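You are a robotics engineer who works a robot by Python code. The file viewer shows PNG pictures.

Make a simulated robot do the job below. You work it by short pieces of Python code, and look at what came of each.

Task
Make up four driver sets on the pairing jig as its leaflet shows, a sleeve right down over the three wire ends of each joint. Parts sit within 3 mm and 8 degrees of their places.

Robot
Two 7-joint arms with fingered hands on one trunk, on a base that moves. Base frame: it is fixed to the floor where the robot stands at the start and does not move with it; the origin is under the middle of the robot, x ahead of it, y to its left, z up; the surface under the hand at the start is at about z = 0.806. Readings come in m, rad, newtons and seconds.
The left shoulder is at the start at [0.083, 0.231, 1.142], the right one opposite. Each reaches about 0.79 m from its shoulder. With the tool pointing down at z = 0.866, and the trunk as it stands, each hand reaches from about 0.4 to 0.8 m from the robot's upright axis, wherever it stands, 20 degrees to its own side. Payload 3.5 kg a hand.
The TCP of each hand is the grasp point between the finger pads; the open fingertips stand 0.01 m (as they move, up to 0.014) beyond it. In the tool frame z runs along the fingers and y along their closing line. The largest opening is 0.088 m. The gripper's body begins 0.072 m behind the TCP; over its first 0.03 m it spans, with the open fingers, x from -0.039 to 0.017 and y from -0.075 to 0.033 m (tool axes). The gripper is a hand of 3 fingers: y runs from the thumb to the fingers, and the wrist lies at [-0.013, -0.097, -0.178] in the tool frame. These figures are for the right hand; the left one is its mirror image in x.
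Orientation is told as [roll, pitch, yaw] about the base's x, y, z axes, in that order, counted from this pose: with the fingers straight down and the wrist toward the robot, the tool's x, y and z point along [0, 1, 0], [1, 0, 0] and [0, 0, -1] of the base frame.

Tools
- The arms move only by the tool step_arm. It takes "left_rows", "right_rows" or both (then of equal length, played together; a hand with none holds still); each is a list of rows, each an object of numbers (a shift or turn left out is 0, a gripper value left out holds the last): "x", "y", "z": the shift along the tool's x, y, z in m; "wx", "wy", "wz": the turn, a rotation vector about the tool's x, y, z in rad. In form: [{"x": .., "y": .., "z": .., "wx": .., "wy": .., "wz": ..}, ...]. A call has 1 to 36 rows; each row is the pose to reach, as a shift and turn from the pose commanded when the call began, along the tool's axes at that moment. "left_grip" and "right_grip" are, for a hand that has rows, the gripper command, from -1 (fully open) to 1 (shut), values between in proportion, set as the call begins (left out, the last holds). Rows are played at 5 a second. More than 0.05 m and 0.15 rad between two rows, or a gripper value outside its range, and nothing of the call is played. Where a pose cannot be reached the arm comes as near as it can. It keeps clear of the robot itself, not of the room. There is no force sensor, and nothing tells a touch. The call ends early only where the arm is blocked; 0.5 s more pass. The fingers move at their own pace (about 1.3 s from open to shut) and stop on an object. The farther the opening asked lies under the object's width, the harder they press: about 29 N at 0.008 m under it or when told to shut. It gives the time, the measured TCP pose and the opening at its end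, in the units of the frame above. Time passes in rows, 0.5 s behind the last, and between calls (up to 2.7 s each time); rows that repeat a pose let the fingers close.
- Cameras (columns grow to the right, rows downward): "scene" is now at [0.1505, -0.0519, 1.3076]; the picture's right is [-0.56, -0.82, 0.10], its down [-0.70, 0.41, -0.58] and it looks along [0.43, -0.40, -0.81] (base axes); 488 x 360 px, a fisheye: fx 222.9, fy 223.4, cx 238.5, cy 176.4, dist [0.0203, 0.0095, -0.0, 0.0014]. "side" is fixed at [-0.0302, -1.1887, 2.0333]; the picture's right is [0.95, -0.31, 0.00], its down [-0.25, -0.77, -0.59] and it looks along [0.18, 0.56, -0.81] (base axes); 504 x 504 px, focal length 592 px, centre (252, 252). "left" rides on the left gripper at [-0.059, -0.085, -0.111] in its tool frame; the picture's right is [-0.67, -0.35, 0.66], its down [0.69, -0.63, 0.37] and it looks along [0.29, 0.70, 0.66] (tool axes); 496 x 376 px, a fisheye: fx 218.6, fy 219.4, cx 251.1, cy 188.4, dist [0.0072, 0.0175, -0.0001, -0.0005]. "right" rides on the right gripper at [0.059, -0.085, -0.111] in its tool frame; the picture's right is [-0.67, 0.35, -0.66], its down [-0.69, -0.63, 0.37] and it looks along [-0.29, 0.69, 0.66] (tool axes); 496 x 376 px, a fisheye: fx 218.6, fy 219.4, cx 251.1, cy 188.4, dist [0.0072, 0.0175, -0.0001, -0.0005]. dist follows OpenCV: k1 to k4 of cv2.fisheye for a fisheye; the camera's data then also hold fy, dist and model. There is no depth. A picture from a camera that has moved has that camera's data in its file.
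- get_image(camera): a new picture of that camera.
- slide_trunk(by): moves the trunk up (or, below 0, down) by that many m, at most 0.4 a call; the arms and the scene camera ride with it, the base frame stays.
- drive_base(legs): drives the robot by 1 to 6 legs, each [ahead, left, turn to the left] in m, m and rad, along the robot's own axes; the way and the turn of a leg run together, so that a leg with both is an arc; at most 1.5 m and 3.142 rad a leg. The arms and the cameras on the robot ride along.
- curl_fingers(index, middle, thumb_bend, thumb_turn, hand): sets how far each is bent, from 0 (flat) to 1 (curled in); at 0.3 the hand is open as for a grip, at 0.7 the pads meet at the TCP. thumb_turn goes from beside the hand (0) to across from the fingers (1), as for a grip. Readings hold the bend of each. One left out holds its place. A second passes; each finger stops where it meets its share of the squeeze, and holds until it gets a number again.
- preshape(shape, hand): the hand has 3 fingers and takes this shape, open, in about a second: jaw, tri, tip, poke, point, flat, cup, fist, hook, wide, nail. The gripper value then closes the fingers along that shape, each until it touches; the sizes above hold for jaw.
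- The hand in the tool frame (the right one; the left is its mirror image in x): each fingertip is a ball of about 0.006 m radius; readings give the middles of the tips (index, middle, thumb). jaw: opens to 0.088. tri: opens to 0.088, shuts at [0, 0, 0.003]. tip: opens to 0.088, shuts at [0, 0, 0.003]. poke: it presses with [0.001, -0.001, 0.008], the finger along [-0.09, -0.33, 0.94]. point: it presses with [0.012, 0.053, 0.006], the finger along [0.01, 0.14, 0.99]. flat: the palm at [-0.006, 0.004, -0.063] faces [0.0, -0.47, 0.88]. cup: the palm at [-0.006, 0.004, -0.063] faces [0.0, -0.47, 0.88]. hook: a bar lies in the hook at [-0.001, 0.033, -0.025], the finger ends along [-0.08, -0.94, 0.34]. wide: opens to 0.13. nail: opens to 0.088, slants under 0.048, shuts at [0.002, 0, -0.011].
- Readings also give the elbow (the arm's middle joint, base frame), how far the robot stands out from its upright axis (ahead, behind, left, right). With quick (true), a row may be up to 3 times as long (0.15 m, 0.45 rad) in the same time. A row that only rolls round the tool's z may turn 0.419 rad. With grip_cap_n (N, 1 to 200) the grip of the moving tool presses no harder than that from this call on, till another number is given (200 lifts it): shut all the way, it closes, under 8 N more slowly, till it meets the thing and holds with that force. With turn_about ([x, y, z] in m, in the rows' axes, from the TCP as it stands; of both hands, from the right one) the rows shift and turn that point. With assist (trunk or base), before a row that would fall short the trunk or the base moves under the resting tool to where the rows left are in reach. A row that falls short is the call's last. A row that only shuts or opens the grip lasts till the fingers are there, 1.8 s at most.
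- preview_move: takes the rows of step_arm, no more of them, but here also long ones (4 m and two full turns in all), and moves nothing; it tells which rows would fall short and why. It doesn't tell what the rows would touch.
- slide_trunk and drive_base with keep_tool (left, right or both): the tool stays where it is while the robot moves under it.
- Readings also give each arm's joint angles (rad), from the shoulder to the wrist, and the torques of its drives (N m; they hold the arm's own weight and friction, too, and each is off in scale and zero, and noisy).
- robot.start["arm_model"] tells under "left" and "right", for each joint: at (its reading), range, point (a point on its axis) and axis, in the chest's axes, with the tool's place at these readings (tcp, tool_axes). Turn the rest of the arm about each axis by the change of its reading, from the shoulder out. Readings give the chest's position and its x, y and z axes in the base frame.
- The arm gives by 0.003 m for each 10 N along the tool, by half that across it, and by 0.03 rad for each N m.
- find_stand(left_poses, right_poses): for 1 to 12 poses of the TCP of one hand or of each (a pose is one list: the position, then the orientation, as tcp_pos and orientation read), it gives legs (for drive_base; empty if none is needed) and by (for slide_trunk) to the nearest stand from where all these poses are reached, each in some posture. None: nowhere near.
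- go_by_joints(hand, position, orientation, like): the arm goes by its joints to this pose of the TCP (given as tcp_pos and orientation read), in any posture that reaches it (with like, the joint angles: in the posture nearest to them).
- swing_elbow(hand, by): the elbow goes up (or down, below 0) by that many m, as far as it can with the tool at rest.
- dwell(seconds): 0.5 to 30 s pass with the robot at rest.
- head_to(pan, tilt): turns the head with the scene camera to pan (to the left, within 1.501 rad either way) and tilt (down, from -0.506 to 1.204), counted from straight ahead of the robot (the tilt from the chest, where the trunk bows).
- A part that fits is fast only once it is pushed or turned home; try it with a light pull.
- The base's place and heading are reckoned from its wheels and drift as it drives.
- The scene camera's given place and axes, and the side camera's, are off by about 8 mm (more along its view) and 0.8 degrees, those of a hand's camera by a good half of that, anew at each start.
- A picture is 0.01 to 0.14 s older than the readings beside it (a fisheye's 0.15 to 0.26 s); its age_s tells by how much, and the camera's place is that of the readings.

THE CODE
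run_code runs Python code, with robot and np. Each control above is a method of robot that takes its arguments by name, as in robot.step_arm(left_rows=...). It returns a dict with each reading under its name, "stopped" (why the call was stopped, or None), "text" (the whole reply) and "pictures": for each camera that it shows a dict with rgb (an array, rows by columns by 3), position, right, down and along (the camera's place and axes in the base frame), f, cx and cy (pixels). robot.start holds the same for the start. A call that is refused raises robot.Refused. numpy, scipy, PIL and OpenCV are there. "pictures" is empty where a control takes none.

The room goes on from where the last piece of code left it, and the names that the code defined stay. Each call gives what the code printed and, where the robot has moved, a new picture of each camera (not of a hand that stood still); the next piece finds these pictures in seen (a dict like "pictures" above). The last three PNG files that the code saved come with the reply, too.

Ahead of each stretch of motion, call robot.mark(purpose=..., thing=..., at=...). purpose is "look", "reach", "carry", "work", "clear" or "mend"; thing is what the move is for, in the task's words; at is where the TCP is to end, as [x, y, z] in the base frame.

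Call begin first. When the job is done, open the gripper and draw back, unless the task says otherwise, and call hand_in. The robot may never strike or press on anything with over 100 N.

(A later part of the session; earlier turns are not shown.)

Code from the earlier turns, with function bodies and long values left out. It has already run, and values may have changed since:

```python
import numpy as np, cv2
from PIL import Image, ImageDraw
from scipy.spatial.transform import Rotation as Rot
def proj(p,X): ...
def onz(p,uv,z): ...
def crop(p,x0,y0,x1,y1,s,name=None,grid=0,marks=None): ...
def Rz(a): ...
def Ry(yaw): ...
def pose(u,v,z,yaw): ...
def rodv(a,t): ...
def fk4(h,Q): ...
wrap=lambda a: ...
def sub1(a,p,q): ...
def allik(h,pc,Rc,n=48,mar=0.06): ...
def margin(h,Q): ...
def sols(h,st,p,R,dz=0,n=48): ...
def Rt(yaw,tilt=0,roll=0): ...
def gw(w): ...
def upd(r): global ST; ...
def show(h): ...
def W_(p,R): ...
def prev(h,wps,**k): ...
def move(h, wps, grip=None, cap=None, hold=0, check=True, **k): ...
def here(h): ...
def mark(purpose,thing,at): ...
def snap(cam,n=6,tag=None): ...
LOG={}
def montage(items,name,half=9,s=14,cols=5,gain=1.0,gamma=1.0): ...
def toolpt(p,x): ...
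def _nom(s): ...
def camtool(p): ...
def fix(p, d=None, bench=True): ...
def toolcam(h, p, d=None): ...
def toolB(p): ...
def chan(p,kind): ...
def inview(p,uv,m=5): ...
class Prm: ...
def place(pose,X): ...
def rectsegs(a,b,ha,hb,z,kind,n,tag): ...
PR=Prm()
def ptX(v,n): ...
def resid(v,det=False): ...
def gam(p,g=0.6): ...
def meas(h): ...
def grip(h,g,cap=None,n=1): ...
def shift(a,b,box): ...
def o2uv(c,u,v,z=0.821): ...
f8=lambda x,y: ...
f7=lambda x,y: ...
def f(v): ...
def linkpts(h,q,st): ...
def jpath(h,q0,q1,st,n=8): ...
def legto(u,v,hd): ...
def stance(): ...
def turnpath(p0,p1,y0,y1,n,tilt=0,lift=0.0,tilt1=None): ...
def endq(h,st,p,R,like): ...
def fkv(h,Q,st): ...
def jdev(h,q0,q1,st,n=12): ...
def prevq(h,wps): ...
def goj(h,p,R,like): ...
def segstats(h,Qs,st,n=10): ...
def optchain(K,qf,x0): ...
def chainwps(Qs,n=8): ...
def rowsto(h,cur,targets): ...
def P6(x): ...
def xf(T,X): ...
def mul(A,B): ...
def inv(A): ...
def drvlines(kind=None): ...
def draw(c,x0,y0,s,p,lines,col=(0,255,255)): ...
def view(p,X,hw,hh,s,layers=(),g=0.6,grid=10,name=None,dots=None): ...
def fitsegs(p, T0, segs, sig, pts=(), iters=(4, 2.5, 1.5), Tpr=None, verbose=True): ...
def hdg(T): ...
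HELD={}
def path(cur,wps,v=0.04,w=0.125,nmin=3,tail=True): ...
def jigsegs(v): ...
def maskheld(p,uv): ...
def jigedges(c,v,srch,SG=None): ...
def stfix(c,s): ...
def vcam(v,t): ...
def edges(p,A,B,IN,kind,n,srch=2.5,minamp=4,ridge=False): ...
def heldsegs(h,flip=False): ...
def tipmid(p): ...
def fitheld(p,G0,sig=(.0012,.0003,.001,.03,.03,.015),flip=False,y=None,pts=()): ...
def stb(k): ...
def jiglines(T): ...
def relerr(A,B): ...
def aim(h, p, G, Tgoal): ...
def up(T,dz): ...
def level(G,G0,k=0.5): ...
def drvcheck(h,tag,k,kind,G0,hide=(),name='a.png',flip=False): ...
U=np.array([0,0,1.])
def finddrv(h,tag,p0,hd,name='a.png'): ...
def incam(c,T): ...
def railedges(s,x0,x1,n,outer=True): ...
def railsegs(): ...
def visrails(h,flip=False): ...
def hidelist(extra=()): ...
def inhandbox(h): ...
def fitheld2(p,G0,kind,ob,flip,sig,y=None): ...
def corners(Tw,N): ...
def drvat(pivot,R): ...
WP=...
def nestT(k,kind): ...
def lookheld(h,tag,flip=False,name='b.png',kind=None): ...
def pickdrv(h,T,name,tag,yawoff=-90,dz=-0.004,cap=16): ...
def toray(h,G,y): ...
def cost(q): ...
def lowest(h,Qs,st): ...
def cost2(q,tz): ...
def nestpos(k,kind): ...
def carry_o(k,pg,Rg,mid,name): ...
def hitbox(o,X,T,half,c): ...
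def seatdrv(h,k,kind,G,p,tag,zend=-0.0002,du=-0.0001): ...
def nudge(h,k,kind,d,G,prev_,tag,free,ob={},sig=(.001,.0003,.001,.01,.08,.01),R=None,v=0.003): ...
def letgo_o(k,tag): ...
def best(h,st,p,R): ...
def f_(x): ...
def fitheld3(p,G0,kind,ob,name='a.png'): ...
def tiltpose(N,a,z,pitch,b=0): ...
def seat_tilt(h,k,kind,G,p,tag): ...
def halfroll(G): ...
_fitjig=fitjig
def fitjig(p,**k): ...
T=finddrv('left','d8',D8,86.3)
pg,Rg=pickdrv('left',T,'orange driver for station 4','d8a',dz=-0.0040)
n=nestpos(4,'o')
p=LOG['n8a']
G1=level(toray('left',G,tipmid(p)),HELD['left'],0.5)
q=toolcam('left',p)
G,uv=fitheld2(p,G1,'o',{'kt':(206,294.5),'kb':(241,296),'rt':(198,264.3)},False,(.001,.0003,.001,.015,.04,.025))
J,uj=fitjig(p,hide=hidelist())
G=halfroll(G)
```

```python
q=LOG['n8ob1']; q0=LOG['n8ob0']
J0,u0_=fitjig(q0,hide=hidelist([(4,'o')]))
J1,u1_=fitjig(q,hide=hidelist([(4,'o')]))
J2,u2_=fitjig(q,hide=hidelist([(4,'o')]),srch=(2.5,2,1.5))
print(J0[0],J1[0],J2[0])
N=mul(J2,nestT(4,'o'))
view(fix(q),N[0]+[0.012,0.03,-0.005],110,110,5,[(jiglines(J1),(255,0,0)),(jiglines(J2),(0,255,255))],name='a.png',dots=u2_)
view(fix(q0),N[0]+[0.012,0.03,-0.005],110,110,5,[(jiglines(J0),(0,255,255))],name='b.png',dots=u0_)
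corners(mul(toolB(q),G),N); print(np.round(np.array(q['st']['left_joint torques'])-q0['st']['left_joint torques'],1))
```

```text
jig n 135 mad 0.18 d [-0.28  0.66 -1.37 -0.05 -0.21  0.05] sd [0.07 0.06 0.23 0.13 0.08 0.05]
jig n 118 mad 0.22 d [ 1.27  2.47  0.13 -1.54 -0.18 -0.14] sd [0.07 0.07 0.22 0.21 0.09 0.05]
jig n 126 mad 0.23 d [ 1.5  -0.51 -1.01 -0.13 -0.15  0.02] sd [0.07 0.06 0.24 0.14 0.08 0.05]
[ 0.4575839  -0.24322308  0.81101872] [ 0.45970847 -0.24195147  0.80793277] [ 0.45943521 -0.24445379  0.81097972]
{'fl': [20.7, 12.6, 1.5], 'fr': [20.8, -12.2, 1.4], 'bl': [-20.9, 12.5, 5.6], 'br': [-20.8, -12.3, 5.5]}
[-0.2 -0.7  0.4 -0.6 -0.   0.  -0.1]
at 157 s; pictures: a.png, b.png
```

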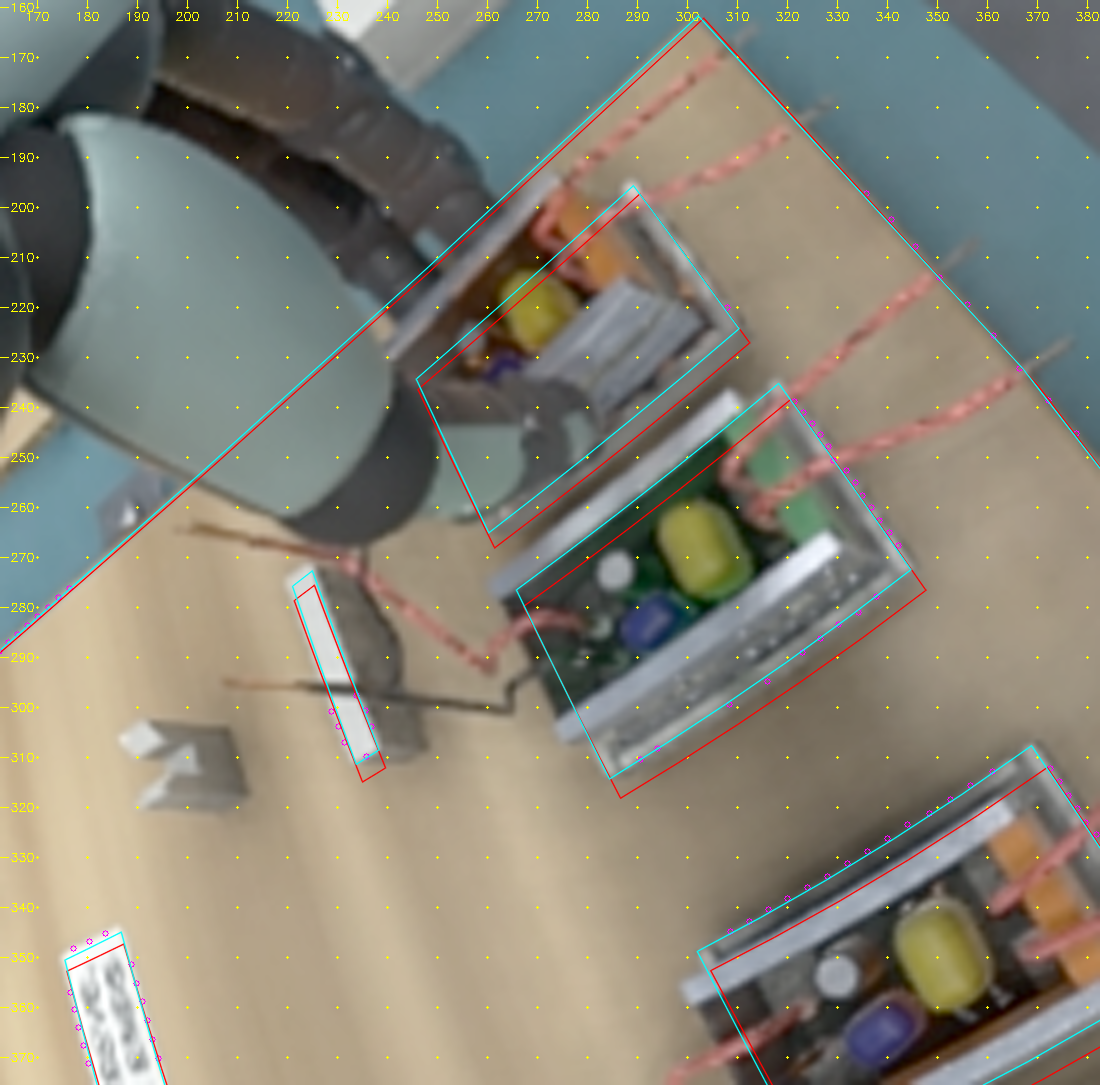

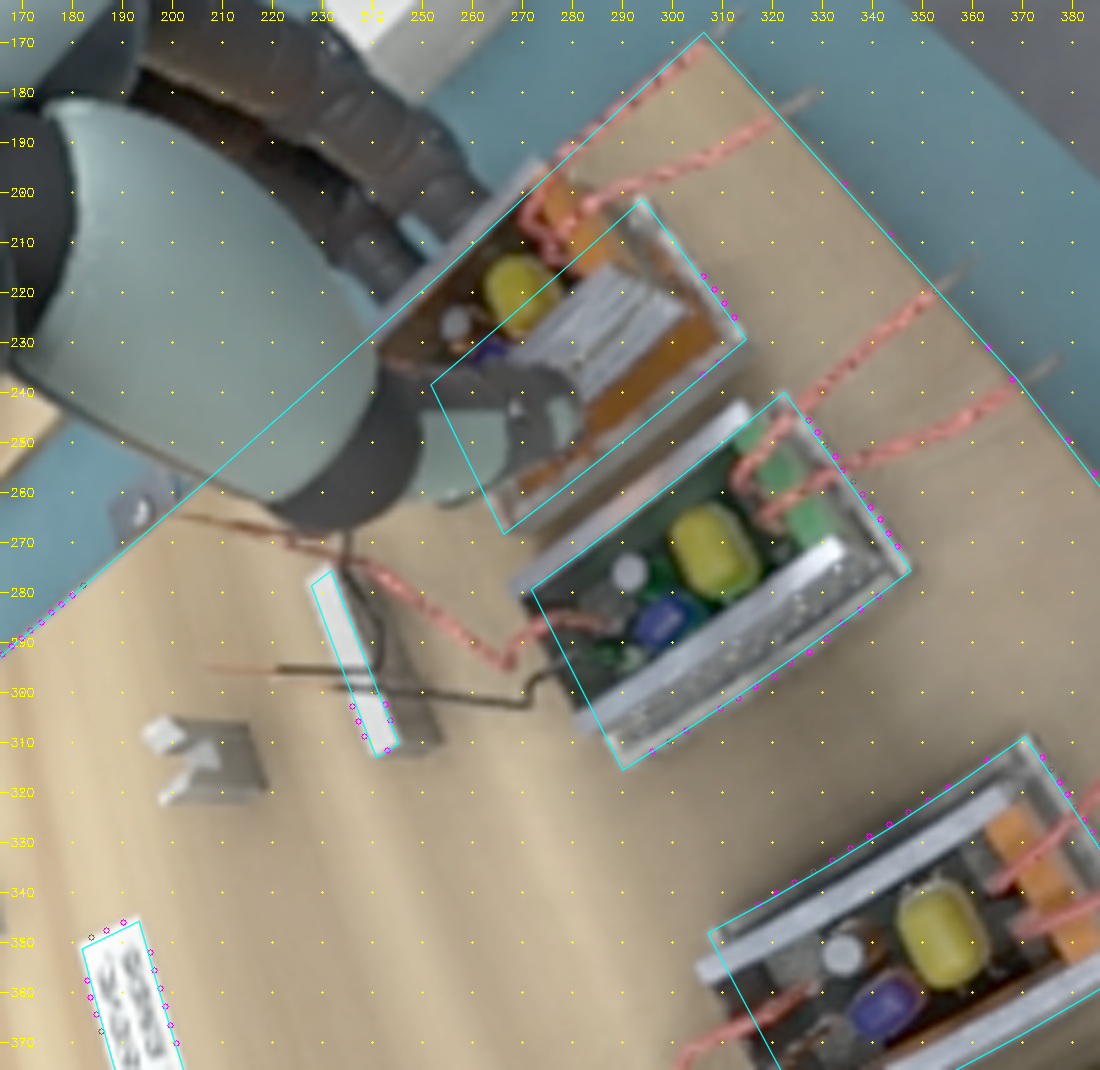

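```python
import io,contextlib,re
def fitjig(p,verbose=True,**k):
    out=[]
    for sr in ([k.pop('srch')] if 'srch' in k else [(2.5,2,1.5),(3.7,2.5,1.5),(6,4,2.5,1.5)]):
        b=io.StringIO()
        with contextlib.redirect_stdout(b): J,uv=_fitjig(p,srch=sr,verbose=True,**k)
        t=b.getvalue(); n_=int(re.search(r'n (\d+)',t).group(1)); md=float(re.search(r'mad ([\d.]+)',t).group(1)); tl=np.degrees(np.arccos(J[1][2,2]))
        out.append((n_/(md+0.15)/(1+max(0,tl-0.4)*0.3),J,uv,t))
    o=max(out,key=lambda x:x[0])
    if verbose: print(o[3].strip())
    return o[1],o[2]
h='left';k=4;kind='o';tag='n8o'
wps=[aim(h,q,G,tiltpose(N,*x)) for x in [(0.0007,0.0015,5.5),(0.0007,0.0012,2.5),(0.0003,0.0,0.3)]]
move(h,wps,v=0.002,w=0.035)
s=snap(h,12,tag+'c'); s['held']=True; J,uj=fitjig(s,hide=hidelist([(k,kind)])); N=mul(J,nestT(k,kind)); print('down',relerr(mul(toolB(s),G),N),'slip px',shift(q['rgb'],s['rgb'],inhandbox(h)),'dtorque',np.round(np.array(s['st'][h+'_joint torques'])-q['st'][h+'_joint torques'],1))
G2,uv=fitheld2(s,G,kind,{},False,(.001,.0003,.001,.01,.08,.01)); corners(mul(toolB(s),G2),N)
view(fix(s),N[0]+[0.012,0.012,-0.005],68,65,7,[([xf(N,l) for l in drvlines(kind)],(0,255,255))],name='b.png')
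```

```text
left bench [ 0.3114 -0.4171  0.8306] rpy [  1.3  -0.6 -91.4] open 0.0182 q [1.63, 0.44, -1.58, 1.79, 1.4, -0.74, 0.48] elb [ 0.34 -0.04  1.1 ]
jig n 121 mad 0.17 d [ 1.42  0.8   0.34  0.08 -0.42  0.5 ] sd [0.08 0.06 0.22 0.12 0.08 0.05]
down [ 0.06 -0.01 -0.72 -0.18  0.36 -0.42] slip px (array([-0.21,  0.32], dtype=float32), 0.971) dtorque [ 0.1  0.8 -0.6  0.2 -0.2 -0.3  0. ]
fit n 18 rms/sig 0.40 d(mm,deg) [-0.22  0.11  0.25  0.65 -1.24 -0.25] sd [0.31 0.28 0.37 0.57 1.01 0.55]
{'fl': [20.2, 12.6, -1.4], 'fr': [20.1, -12.2, -1.7], 'bl': [-21.6, 12.7, -0.3], 'br': [-21.6, -12.1, -0.5]}
at 158 s; pictures: scene, left, side, b.png
```

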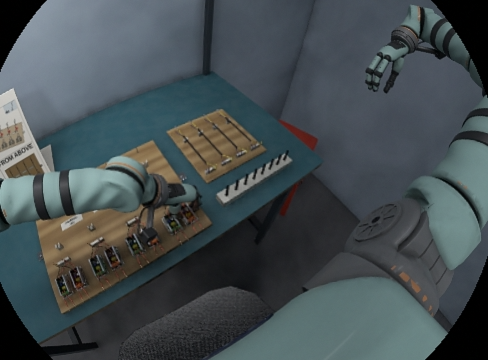

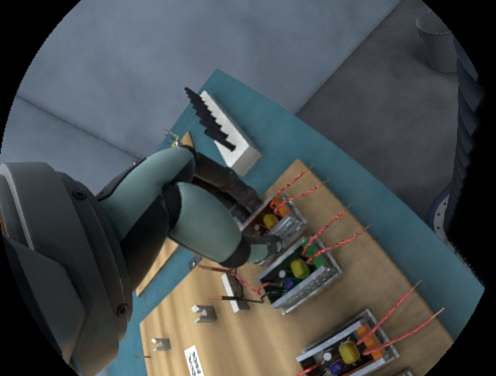

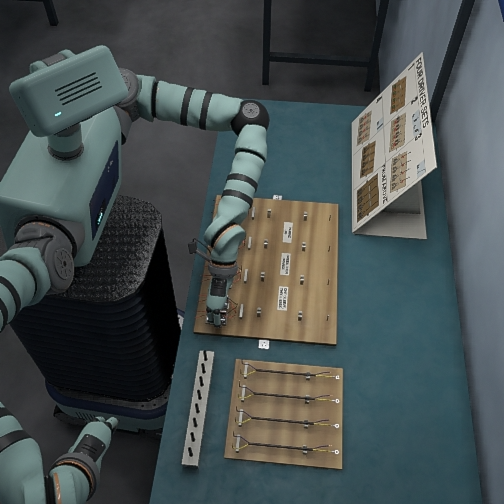

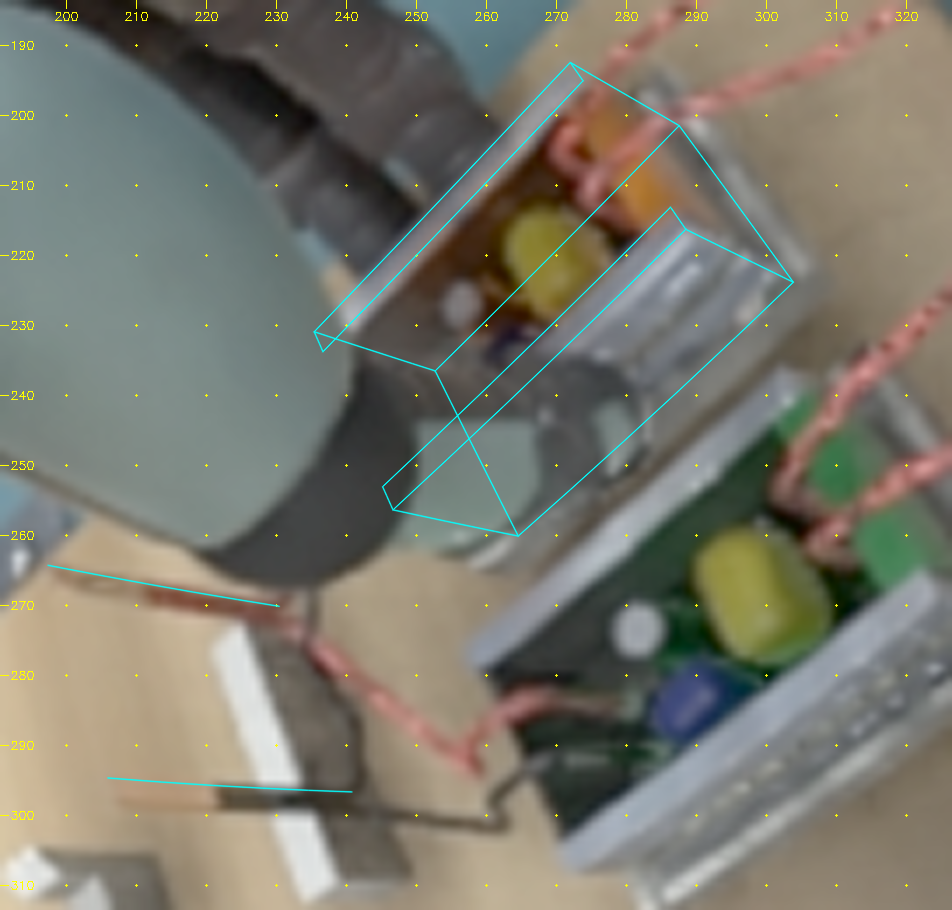

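```python
q,J=letgo_o(4,'n8of')
view(fix(q),xf(J,(-0.105,stb(4),0.03)),30,36,14,name='a.png',grid=5)
```

```text
left bench [ 0.3111 -0.4169  0.8291] rpy [  1.3  -0.6 -91.5] open 0.0275 q [1.62, 0.44, -1.58, 1.79, 1.39, -0.74, 0.49] elb [ 0.34 -0.04  1.1 ]
[[-0.0047, 0.0194, 0.0042], [0.0087, 0.0205, 0.0041], [-0.001, -0.0223, 0.0021]]
left bench [ 0.312  -0.4193  0.8581] rpy [ -0.2  -0.1 -90.4] open 0.0288 q [1.69, 0.46, -1.56, 1.8, 1.5, -0.77, 0.49] elb [ 0.35 -0.04  1.12]
at 160 s; pictures: scene, left, side, b.png, a.png
```

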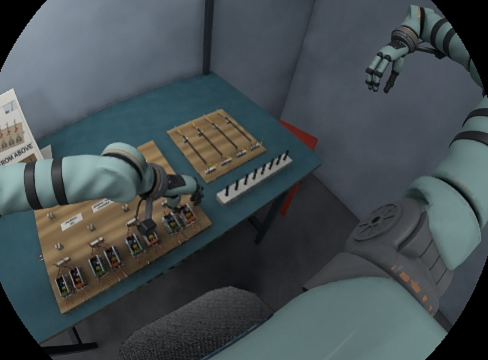

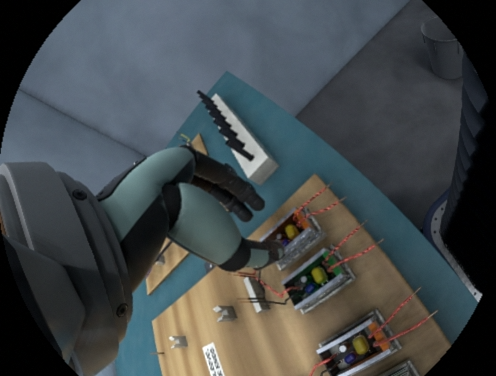

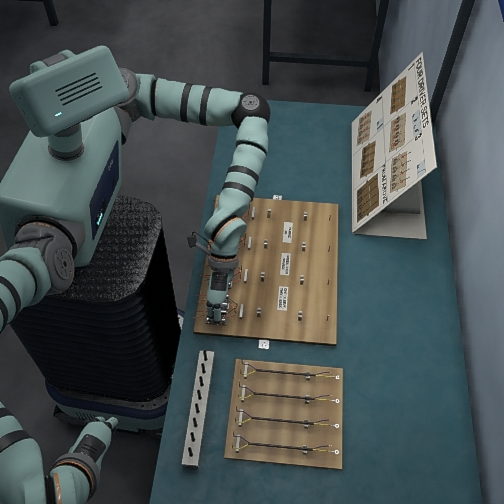

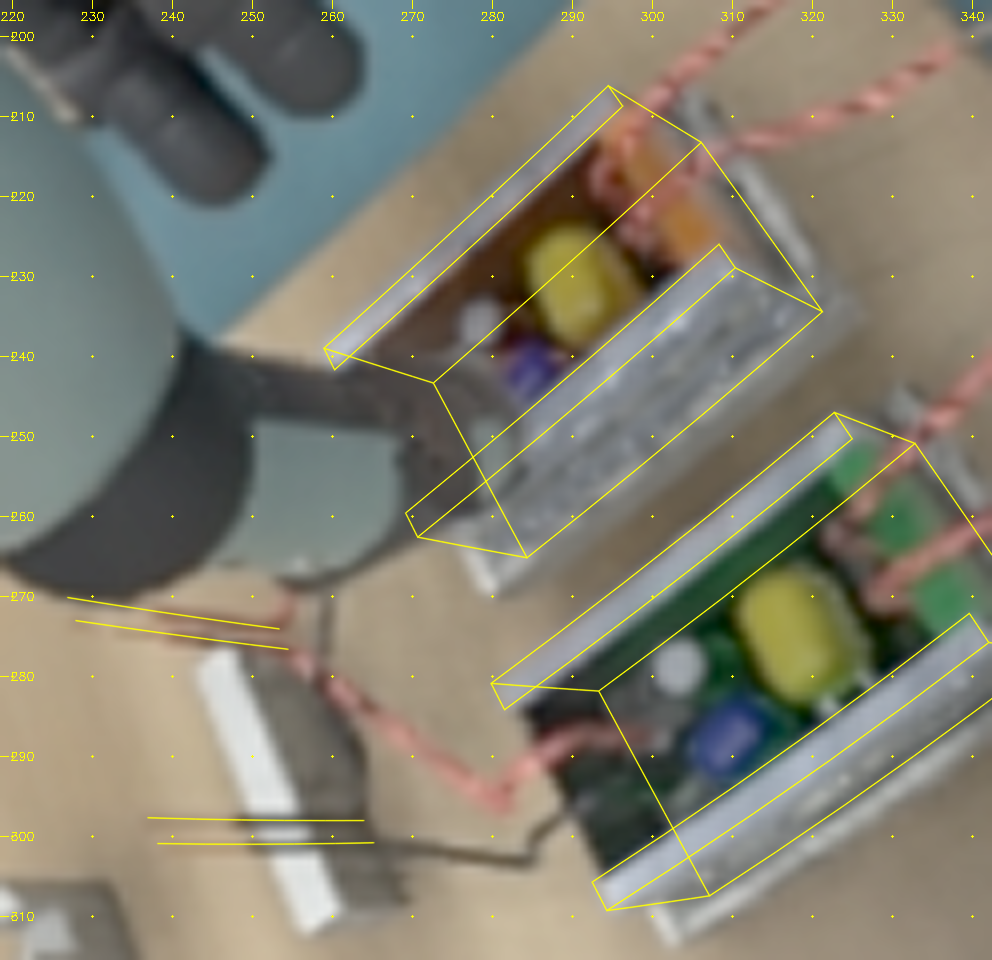

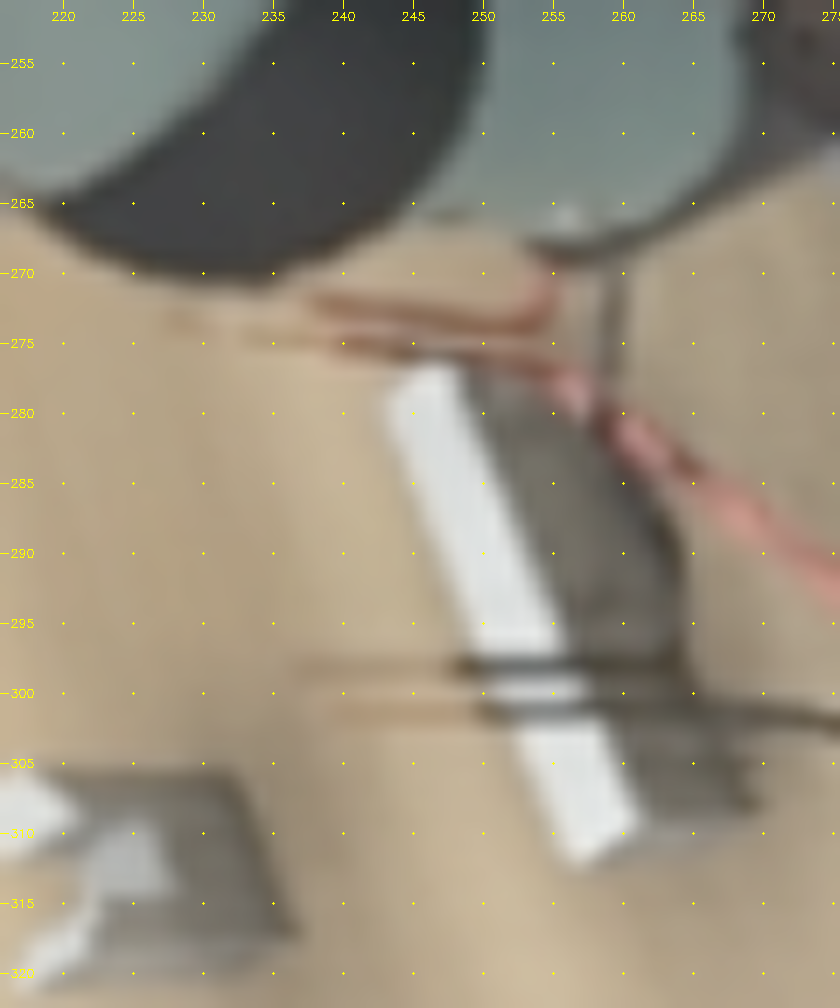

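```python
print([(k,LOG[k].get('cam')) for k in LOG if isinstance(LOG[k],dict)])
def big(t,s=3,g=0.7): return cv2.resize(gam(LOG[t],g)['rgb'],None,fx=s,fy=s,interpolation=cv2.INTER_CUBIC)
Image.fromarray(big('b_right')).save('a.png'); Image.fromarray(big('n7h')).save('b.png')
Image.fromarray(crop(gam(LOG['sd_clear'],0.8),175,340,355,480,8,grid=10)).save('c.png')
```

```text
[('s_left', 'left'), ('s_right', 'right'), ('s_scene', 'scene'), ('s_side', 'side'), ('r1', 'right'), ('r2', 'right'), ('r3', 'right'), ('side3', 'side'), ('scene3', 'scene'), ('left3', 'left'), ('r4', 'right'), ('r5', 'right'), ('b_right', 'right'), ('b_left', 'left'), ('b_scene', 'scene'), ('b_right2', 'right'), ('l1', 'left'), ('d6a', 'left'), ('d6c', 'left'), ('d6d', 'left'), ('n5a', 'left'), ('n5a2', 'left'), ('n5b', 'left'), ('n5c', 'left'), ('n5d', 'left'), ('r6', 'right'), ('d1', 'left'), ('d1a', 'left'), ('n1a', 'left'), ('n1b', 'left'), ('n1c', 'left'), ('n1d', 'left'), ('n1e', 'left'), ('n1f', 'left'), ('d5', 'left'), ('d5a', 'left'), ('n3a', 'left'), ('n3b0', 'left'), ('n3c', 'left'), ('lo1', 'left'), ('n7a', 'right'), ('n7b0', 'right'), ('n7b1', 'right'), ('n7b2', 'right'), ('n7c', 'right'), ('n7d', 'right'), ('n7e', 'right'), ('n7f', 'right'), ('n7g', 'right'), ('n7h', 'right'), ('park', 'right'), ('d2', 'left'), ('d2a', 'left'), ('n2a', 'left'), ('n2b0', 'left'), ('n2c', 'left'), ('n2d', 'left'), ('n2e', 'left'), ('n2f', 'left'), ('n2g', 'left'), ('n2h', 'left'), ('d4', 'left'), ('d4aa', 'left'), ('n4a', 'left'), ('n4b0', 'left'), ('n4b1', 'left'), ('n4c', 'left'), ('n4d', 'left'), ('n4e', 'left'), ('n4f', 'left'), ('d3', 'left'), ('d3aa', 'left'), ('n3_0', 'left'), ('n3_1', 'left'), ('n3ob0', 'left'), ('n3ob1', 'left'), ('n3oc', 'left'), ('n3of', 'left'), ('d8', 'left'), ('sc_clear',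 'scene'), ('sd_clear', 'side'), ('d8aa', 'left'), ('n8a', 'left'), ('n8ob0', 'left'), ('n8ob1', 'left'), ('n8oc', 'left'), ('n8of', 'left')]
at 160 s; pictures: a.png, b.png, c.png
```

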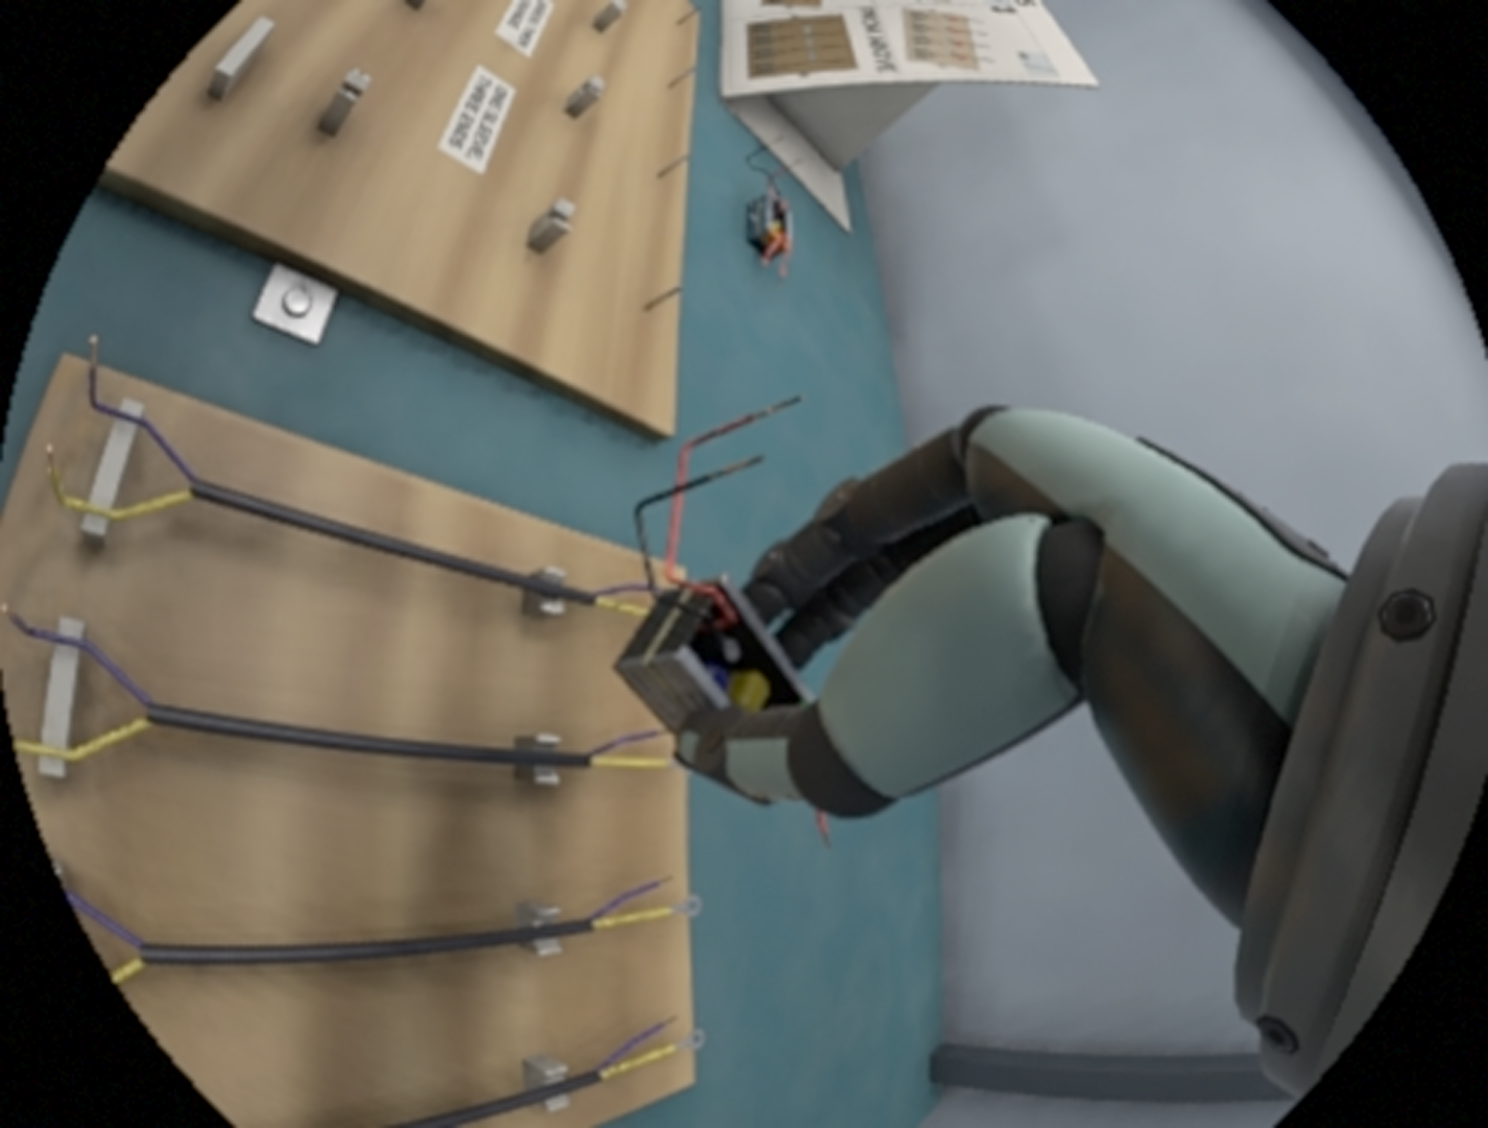

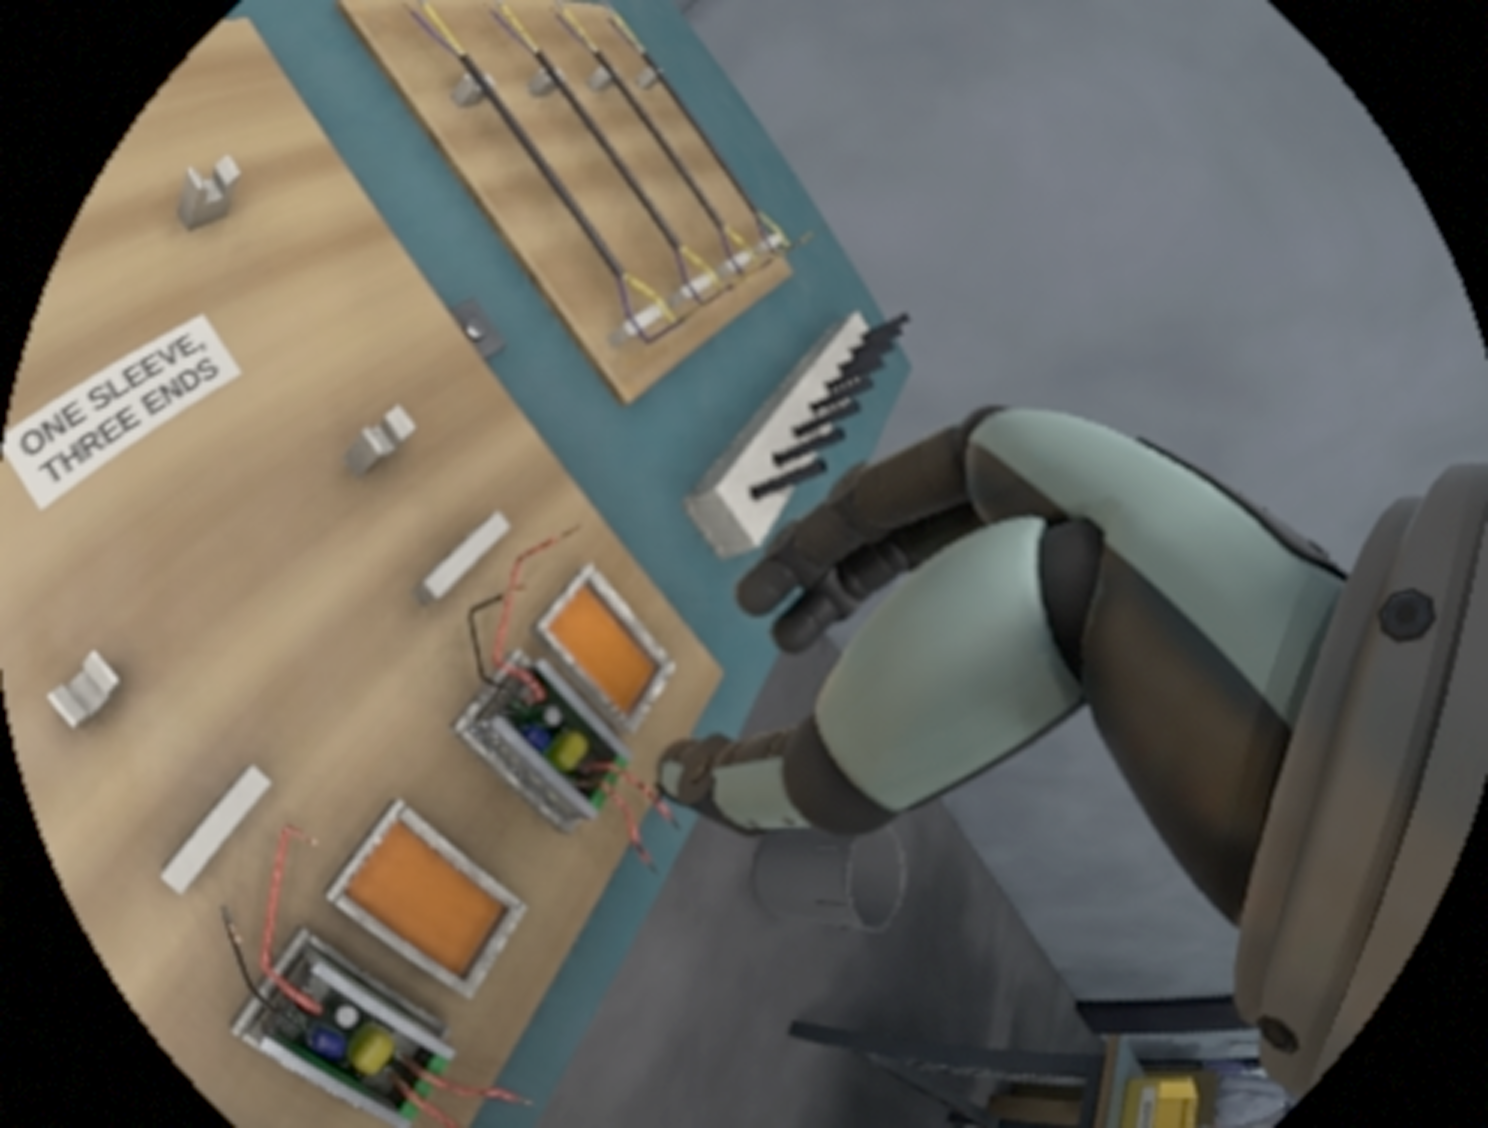

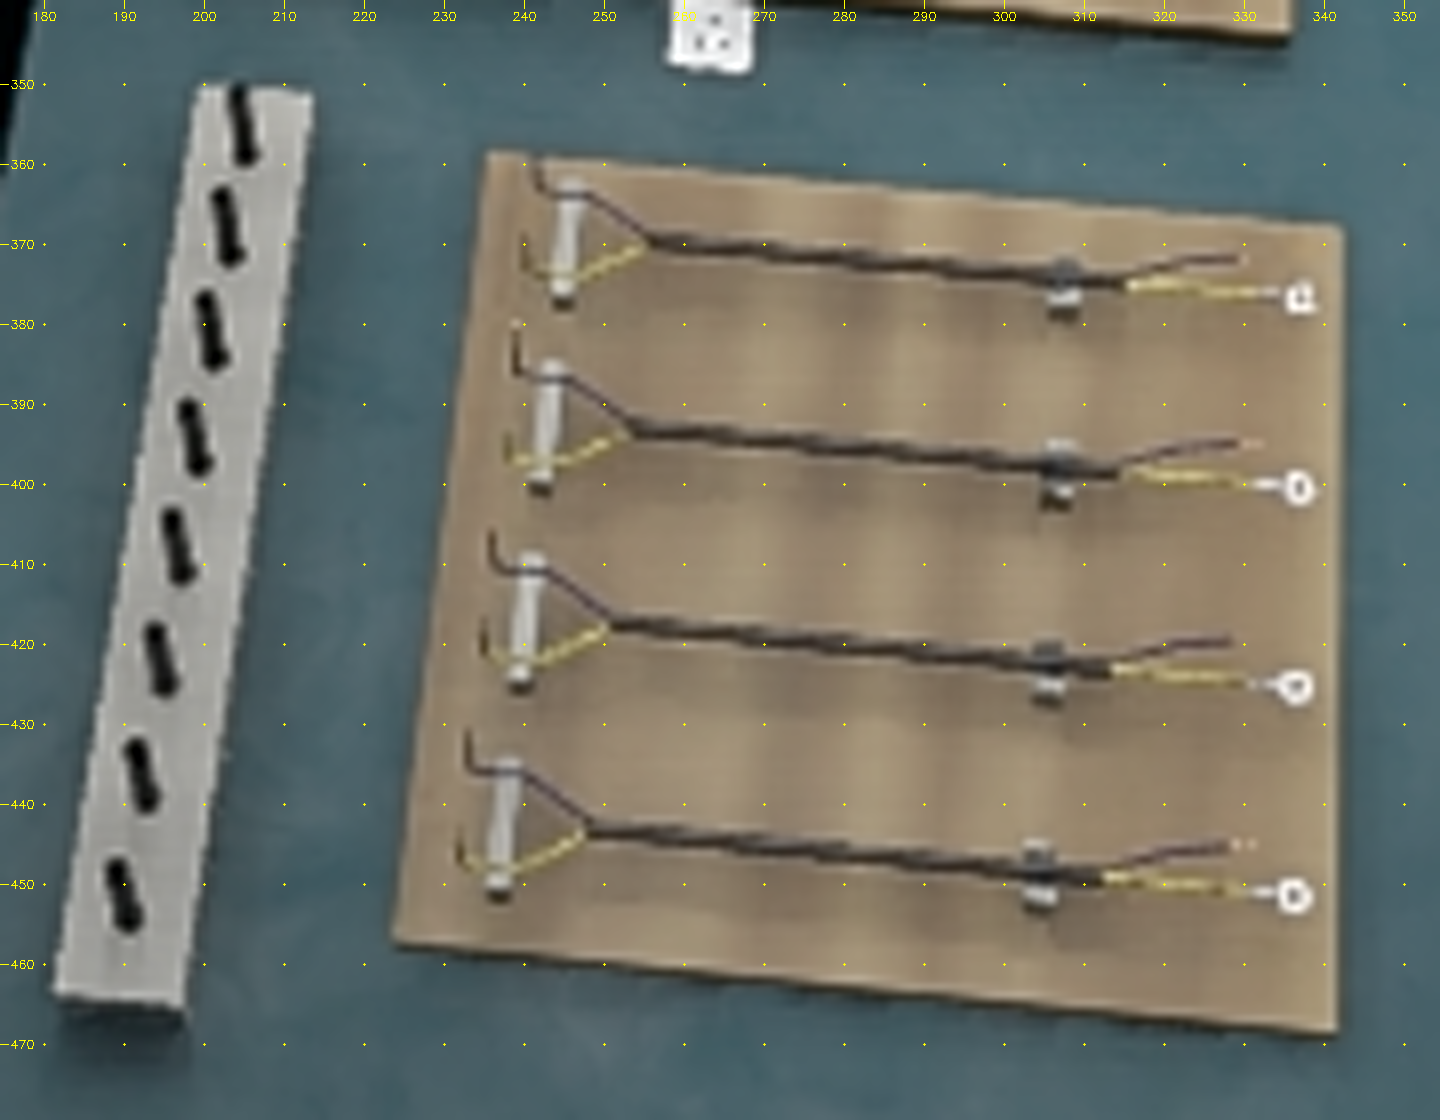

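```python
sd=LOG['sd_clear']; c=fix(sd)
print(PR.v.keys()); print({k:np.round(v,4) for k,v in PR.v.items() if len(v)<=6 and not k.startswith('c')})
Js,us=fitjig(sd,near=3.0,srch=(8,5,3,1.5),hide=hidelist())
print(Js[0],hdg(Js))
view(c,Js[0],90,90,6,[(jiglines(Js),(0,255,255))],name='a.png',dots=us)
zl=0.013
def onj(c,J,uv,z): 
    return onz(incam(c,J),np.array(uv,float),z)
for nm,uvs in dict(ring=[(337,376.7),(336.9,400.6),(336.6,425.4),(336.3,451.4)],sh0=[(256,369.8),(253.3,393.3),(250.8,417.7),(248,443.5)],sh1=[(315.3,374.9),(314.3,398.7),(313.2,423.2),(312.2,449.2)]).items():
    print(nm,[onj(c,Js,u,zl).round(4).tolist() for u in uvs])
```

```text
dict_keys(['mleft', 'mright', 'mscene', 'mside', 'jig', 'P', 'lab', 'brd', 'pin', 'pbase', 'pLT', 'pLF', 'pLL', 'pLB', 'pD1', 'pD2', 'pD3', 'pD4', 'pD5', 'pD6', 'pD7', 'pD8', 'bls_right', 'ns_right', 'blr1', 'nr1', 'blr2', 'nr2', 'bls_left', 'ns_left', 'bls_scene', 'bls_side', 'nest', 'rest', 'st1', 'blb_left', 'nb_left', 'blb_right', 'nb_right', 'blb_right2', 'nb_right2', 'blb_scene', 'nb_scene', 'bld6d', 'nd6d', 'bln5a', 'nn5a', 'bld6c', 'nd6c'])
{'mleft': array([-0.0025,  0.0005, -0.006 , -0.0052, -0.0038, -0.0031]), 'mright': array([-0.0008,  0.0037,  0.0061,  0.0008,  0.0008,  0.0013]), 'mscene': array([ 0.0036,  0.0033,  0.0067,  0.0057,  0.011 , -0.0122]), 'mside': array([-0.0005, -0.0065,  0.0081, -0.0076,  0.0053,  0.0101]), 'jig': array([ 0.4548, -0.2521,  0.8129, -0.0009]), 'P': array([0.1001]), 'lab': array([0.0107, 0.0325]), 'brd': array([ 0.1293, -0.2012,  0.2101]), 'pin': array([0.1072]), 'pbase': array([ 0.8152, -0.1331,  0.8046]), 'pLT': array([ 0.7728, -0.1341,  1.0668]), 'pLF': array([ 0.6219, -0.1324,  0.8061]), 'pLL': array([0.7735, 0.2876, 1.0637]), 'pLB': array([0.6211, 0.2872, 0.8062]), 'pD1': array([0.5301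, 0.3084, 0.8185]), 'pD2': array([0.5413, 0.1989, 0.8175]), 'pD3': array([0.5642, 0.0676, 0.8173]), 'pD4': array([0.4836, 0.0898, 0.8179]), 'pD5': array([0.3585, 0.0684, 0.8175]), 'pD6': array([0.3115, 0.2893, 0.8182]), 'pD7': array([ 0.7666, -0.2097,  0.8156]), 'pD8': array([ 0.6674, -0.2601,  0.8163]), 'bls_right': array([0.5964]), 'ns_right': array([ 0.0004, -0.0003,  0.0001,  0.0011, -0.0003,  0.0018]), 'blr1': array([0.5512]), 'nr1': array([ 0.0004,  0.0012,  0.0005,  0.0025, -0.    ,  0.0022]), 'blr2': array([0.]), 'nr2': array([-0.0004,  0.0008, -0.0019,  0.0009, -0.0015,  0.0019]), 'bls_left': array([0.]), 'ns_left': array([ 0.0002,  0.0003,  0.0001, -0.001 ,  0.0002,  0.0002]), 'bls_scene': array([0.4677]), 'bls_side': array([0.3514]), 'nest': array([-0.1508,  0.0211,  0.0243,  0.0158,  0.0066]), 'rest': array([-0.0943,  0.0025,  0.0164,  0.0119]), 'st1': array([-0.0013,  0.0002, -0.0031]), 'blb_left': array([0.4803]), 'nb_left': array([-0.0003, -0.0001,  0.0007,  0.0002,  0.0002, -0.0006]), 'blb_right': array([0.4258]), 'nb_right': array([-0.0003,  0.0005,  0.0002, -0.0015,  0.0003, -0.0018]), 'blb_right2': array([0.4155]), 'nb_right2': array([-0.0012, -0.0011, -0.0009,  0.0011,  0.005 , -0.0012]), 'blb_scene': array([0.4669]), 'nb_scene': array([ 0.    , -0.0002, -0.0001,  0.0003,  0.0008, -0.0017]), 'bld6d': array([0.6746]), 'nd6d': array([-0.0001,  0.0001, -0.0002,  0.0011, -0.0026, -0.0003]), 'bln5a': array([0.4865]), 'nn5a': array([ 0.0001, -0.0011, -0.0007, -0.0002,  0.0009,  0.0004]), 'bld6c': array([0.2]), 'nd6c': array([0., 0., 0., 0., 0., 0.])}
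Traceback (most recent call last):
  File "code132", line 3, in <module>
    Js,us=fitjig(sd,near=3.0,srch=(8,5,3,1.5),hide=hidelist())
          ~~~~~~^^^^^^^^^^^^^^^^^^^^^^^^^^^^^^^^^^^^^^^^^^^^^^
  File "code129", line 6, in fitjig
    with contextlib.redirect_stdout(b): J,uv=_fitjig(p,srch=sr,verbose=True,**k)
                                             ~~~~~~~^^^^^^^^^^^^^^^^^^^^^^^^^^^^
KeyError: 'side'
at 160 s; pictures: none, as the robot has not moved
```

```python
J0_=(PR.v['jig'][:3],Rz(PR.v['jig'][3]))
view(c,J0_[0]+[0,-0.1,0],110,100,5,[(jiglines(J0_),(0,255,255))],name='a.png')
def onj(c,J,uv,z): return onz(incam(c,J),np.array(uv,float),z)
LD={}
for nm,uvs in dict(ring=[(337,376.7),(336.9,400.6),(336.6,425.4),(336.3,451.4)],sh0=[(256,369.8),(253.3,393.3),(250.8,417.7),(248,443.5)],sh1=[(315.3,374.9),(314.3,398.7),(313.2,423.2),(312.2,449.2)],kb=[(242.3,363.3),(239.3,386.5),(236.5,410.5),(233.3,435.7)],yb=[(240.7,373.7),(238.3,397),(235.3,422),(232.4,447.7)]).items():
    LD[nm]=np.array([onj(c,J0_,u,0.013) for u in uvs]); print(nm,LD[nm].round(4).tolist())
print([stb(k) for k in (1,2,3,4)])
cb=fix(LOG['b_right']); print(cb['position'])
Image.fromarray(crop(gam(LOG['b_right'],0.7),10,100,140,200,11,grid=5)).save('b.png')
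Image.fromarray(crop(gam(LOG['b_right'],0.7),160,230,245,365,9,grid=5)).save('c.png')
```

```text
ring [[0.1308, -0.2956, 0.013], [0.1312, -0.3499, 0.013], [0.1312, -0.4036, 0.013], [0.1312, -0.4571, 0.013]]
sh0 [[-0.046, -0.296, 0.013], [-0.0468, -0.3504, 0.013], [-0.0471, -0.404, 0.013], [-0.0476, -0.458, 0.013]]
sh1 [[0.0837, -0.2958, 0.013], [0.0834, -0.3502, 0.013], [0.0829, -0.4035, 0.013], [0.0827, -0.4572, 0.013]]
kb [[-0.0775, -0.2835, 0.013], [-0.0783, -0.3379, 0.013], [-0.0784, -0.3914, 0.013], [-0.0791, -0.445, 0.013]]
yb [[-0.0784, -0.3082, 0.013], [-0.0779, -0.3616, 0.013], [-0.0782, -0.4161, 0.013], [-0.0782, -0.4694, 0.013]]
[np.float64(0.15022063533149738), np.float64(0.05007354511049912), np.float64(-0.05007354511049912), np.float64(-0.15022063533149738)]
[ 0.40561954 -0.60328223  0.99305823]
at 160 s; pictures: a.png, b.png, c.png
```

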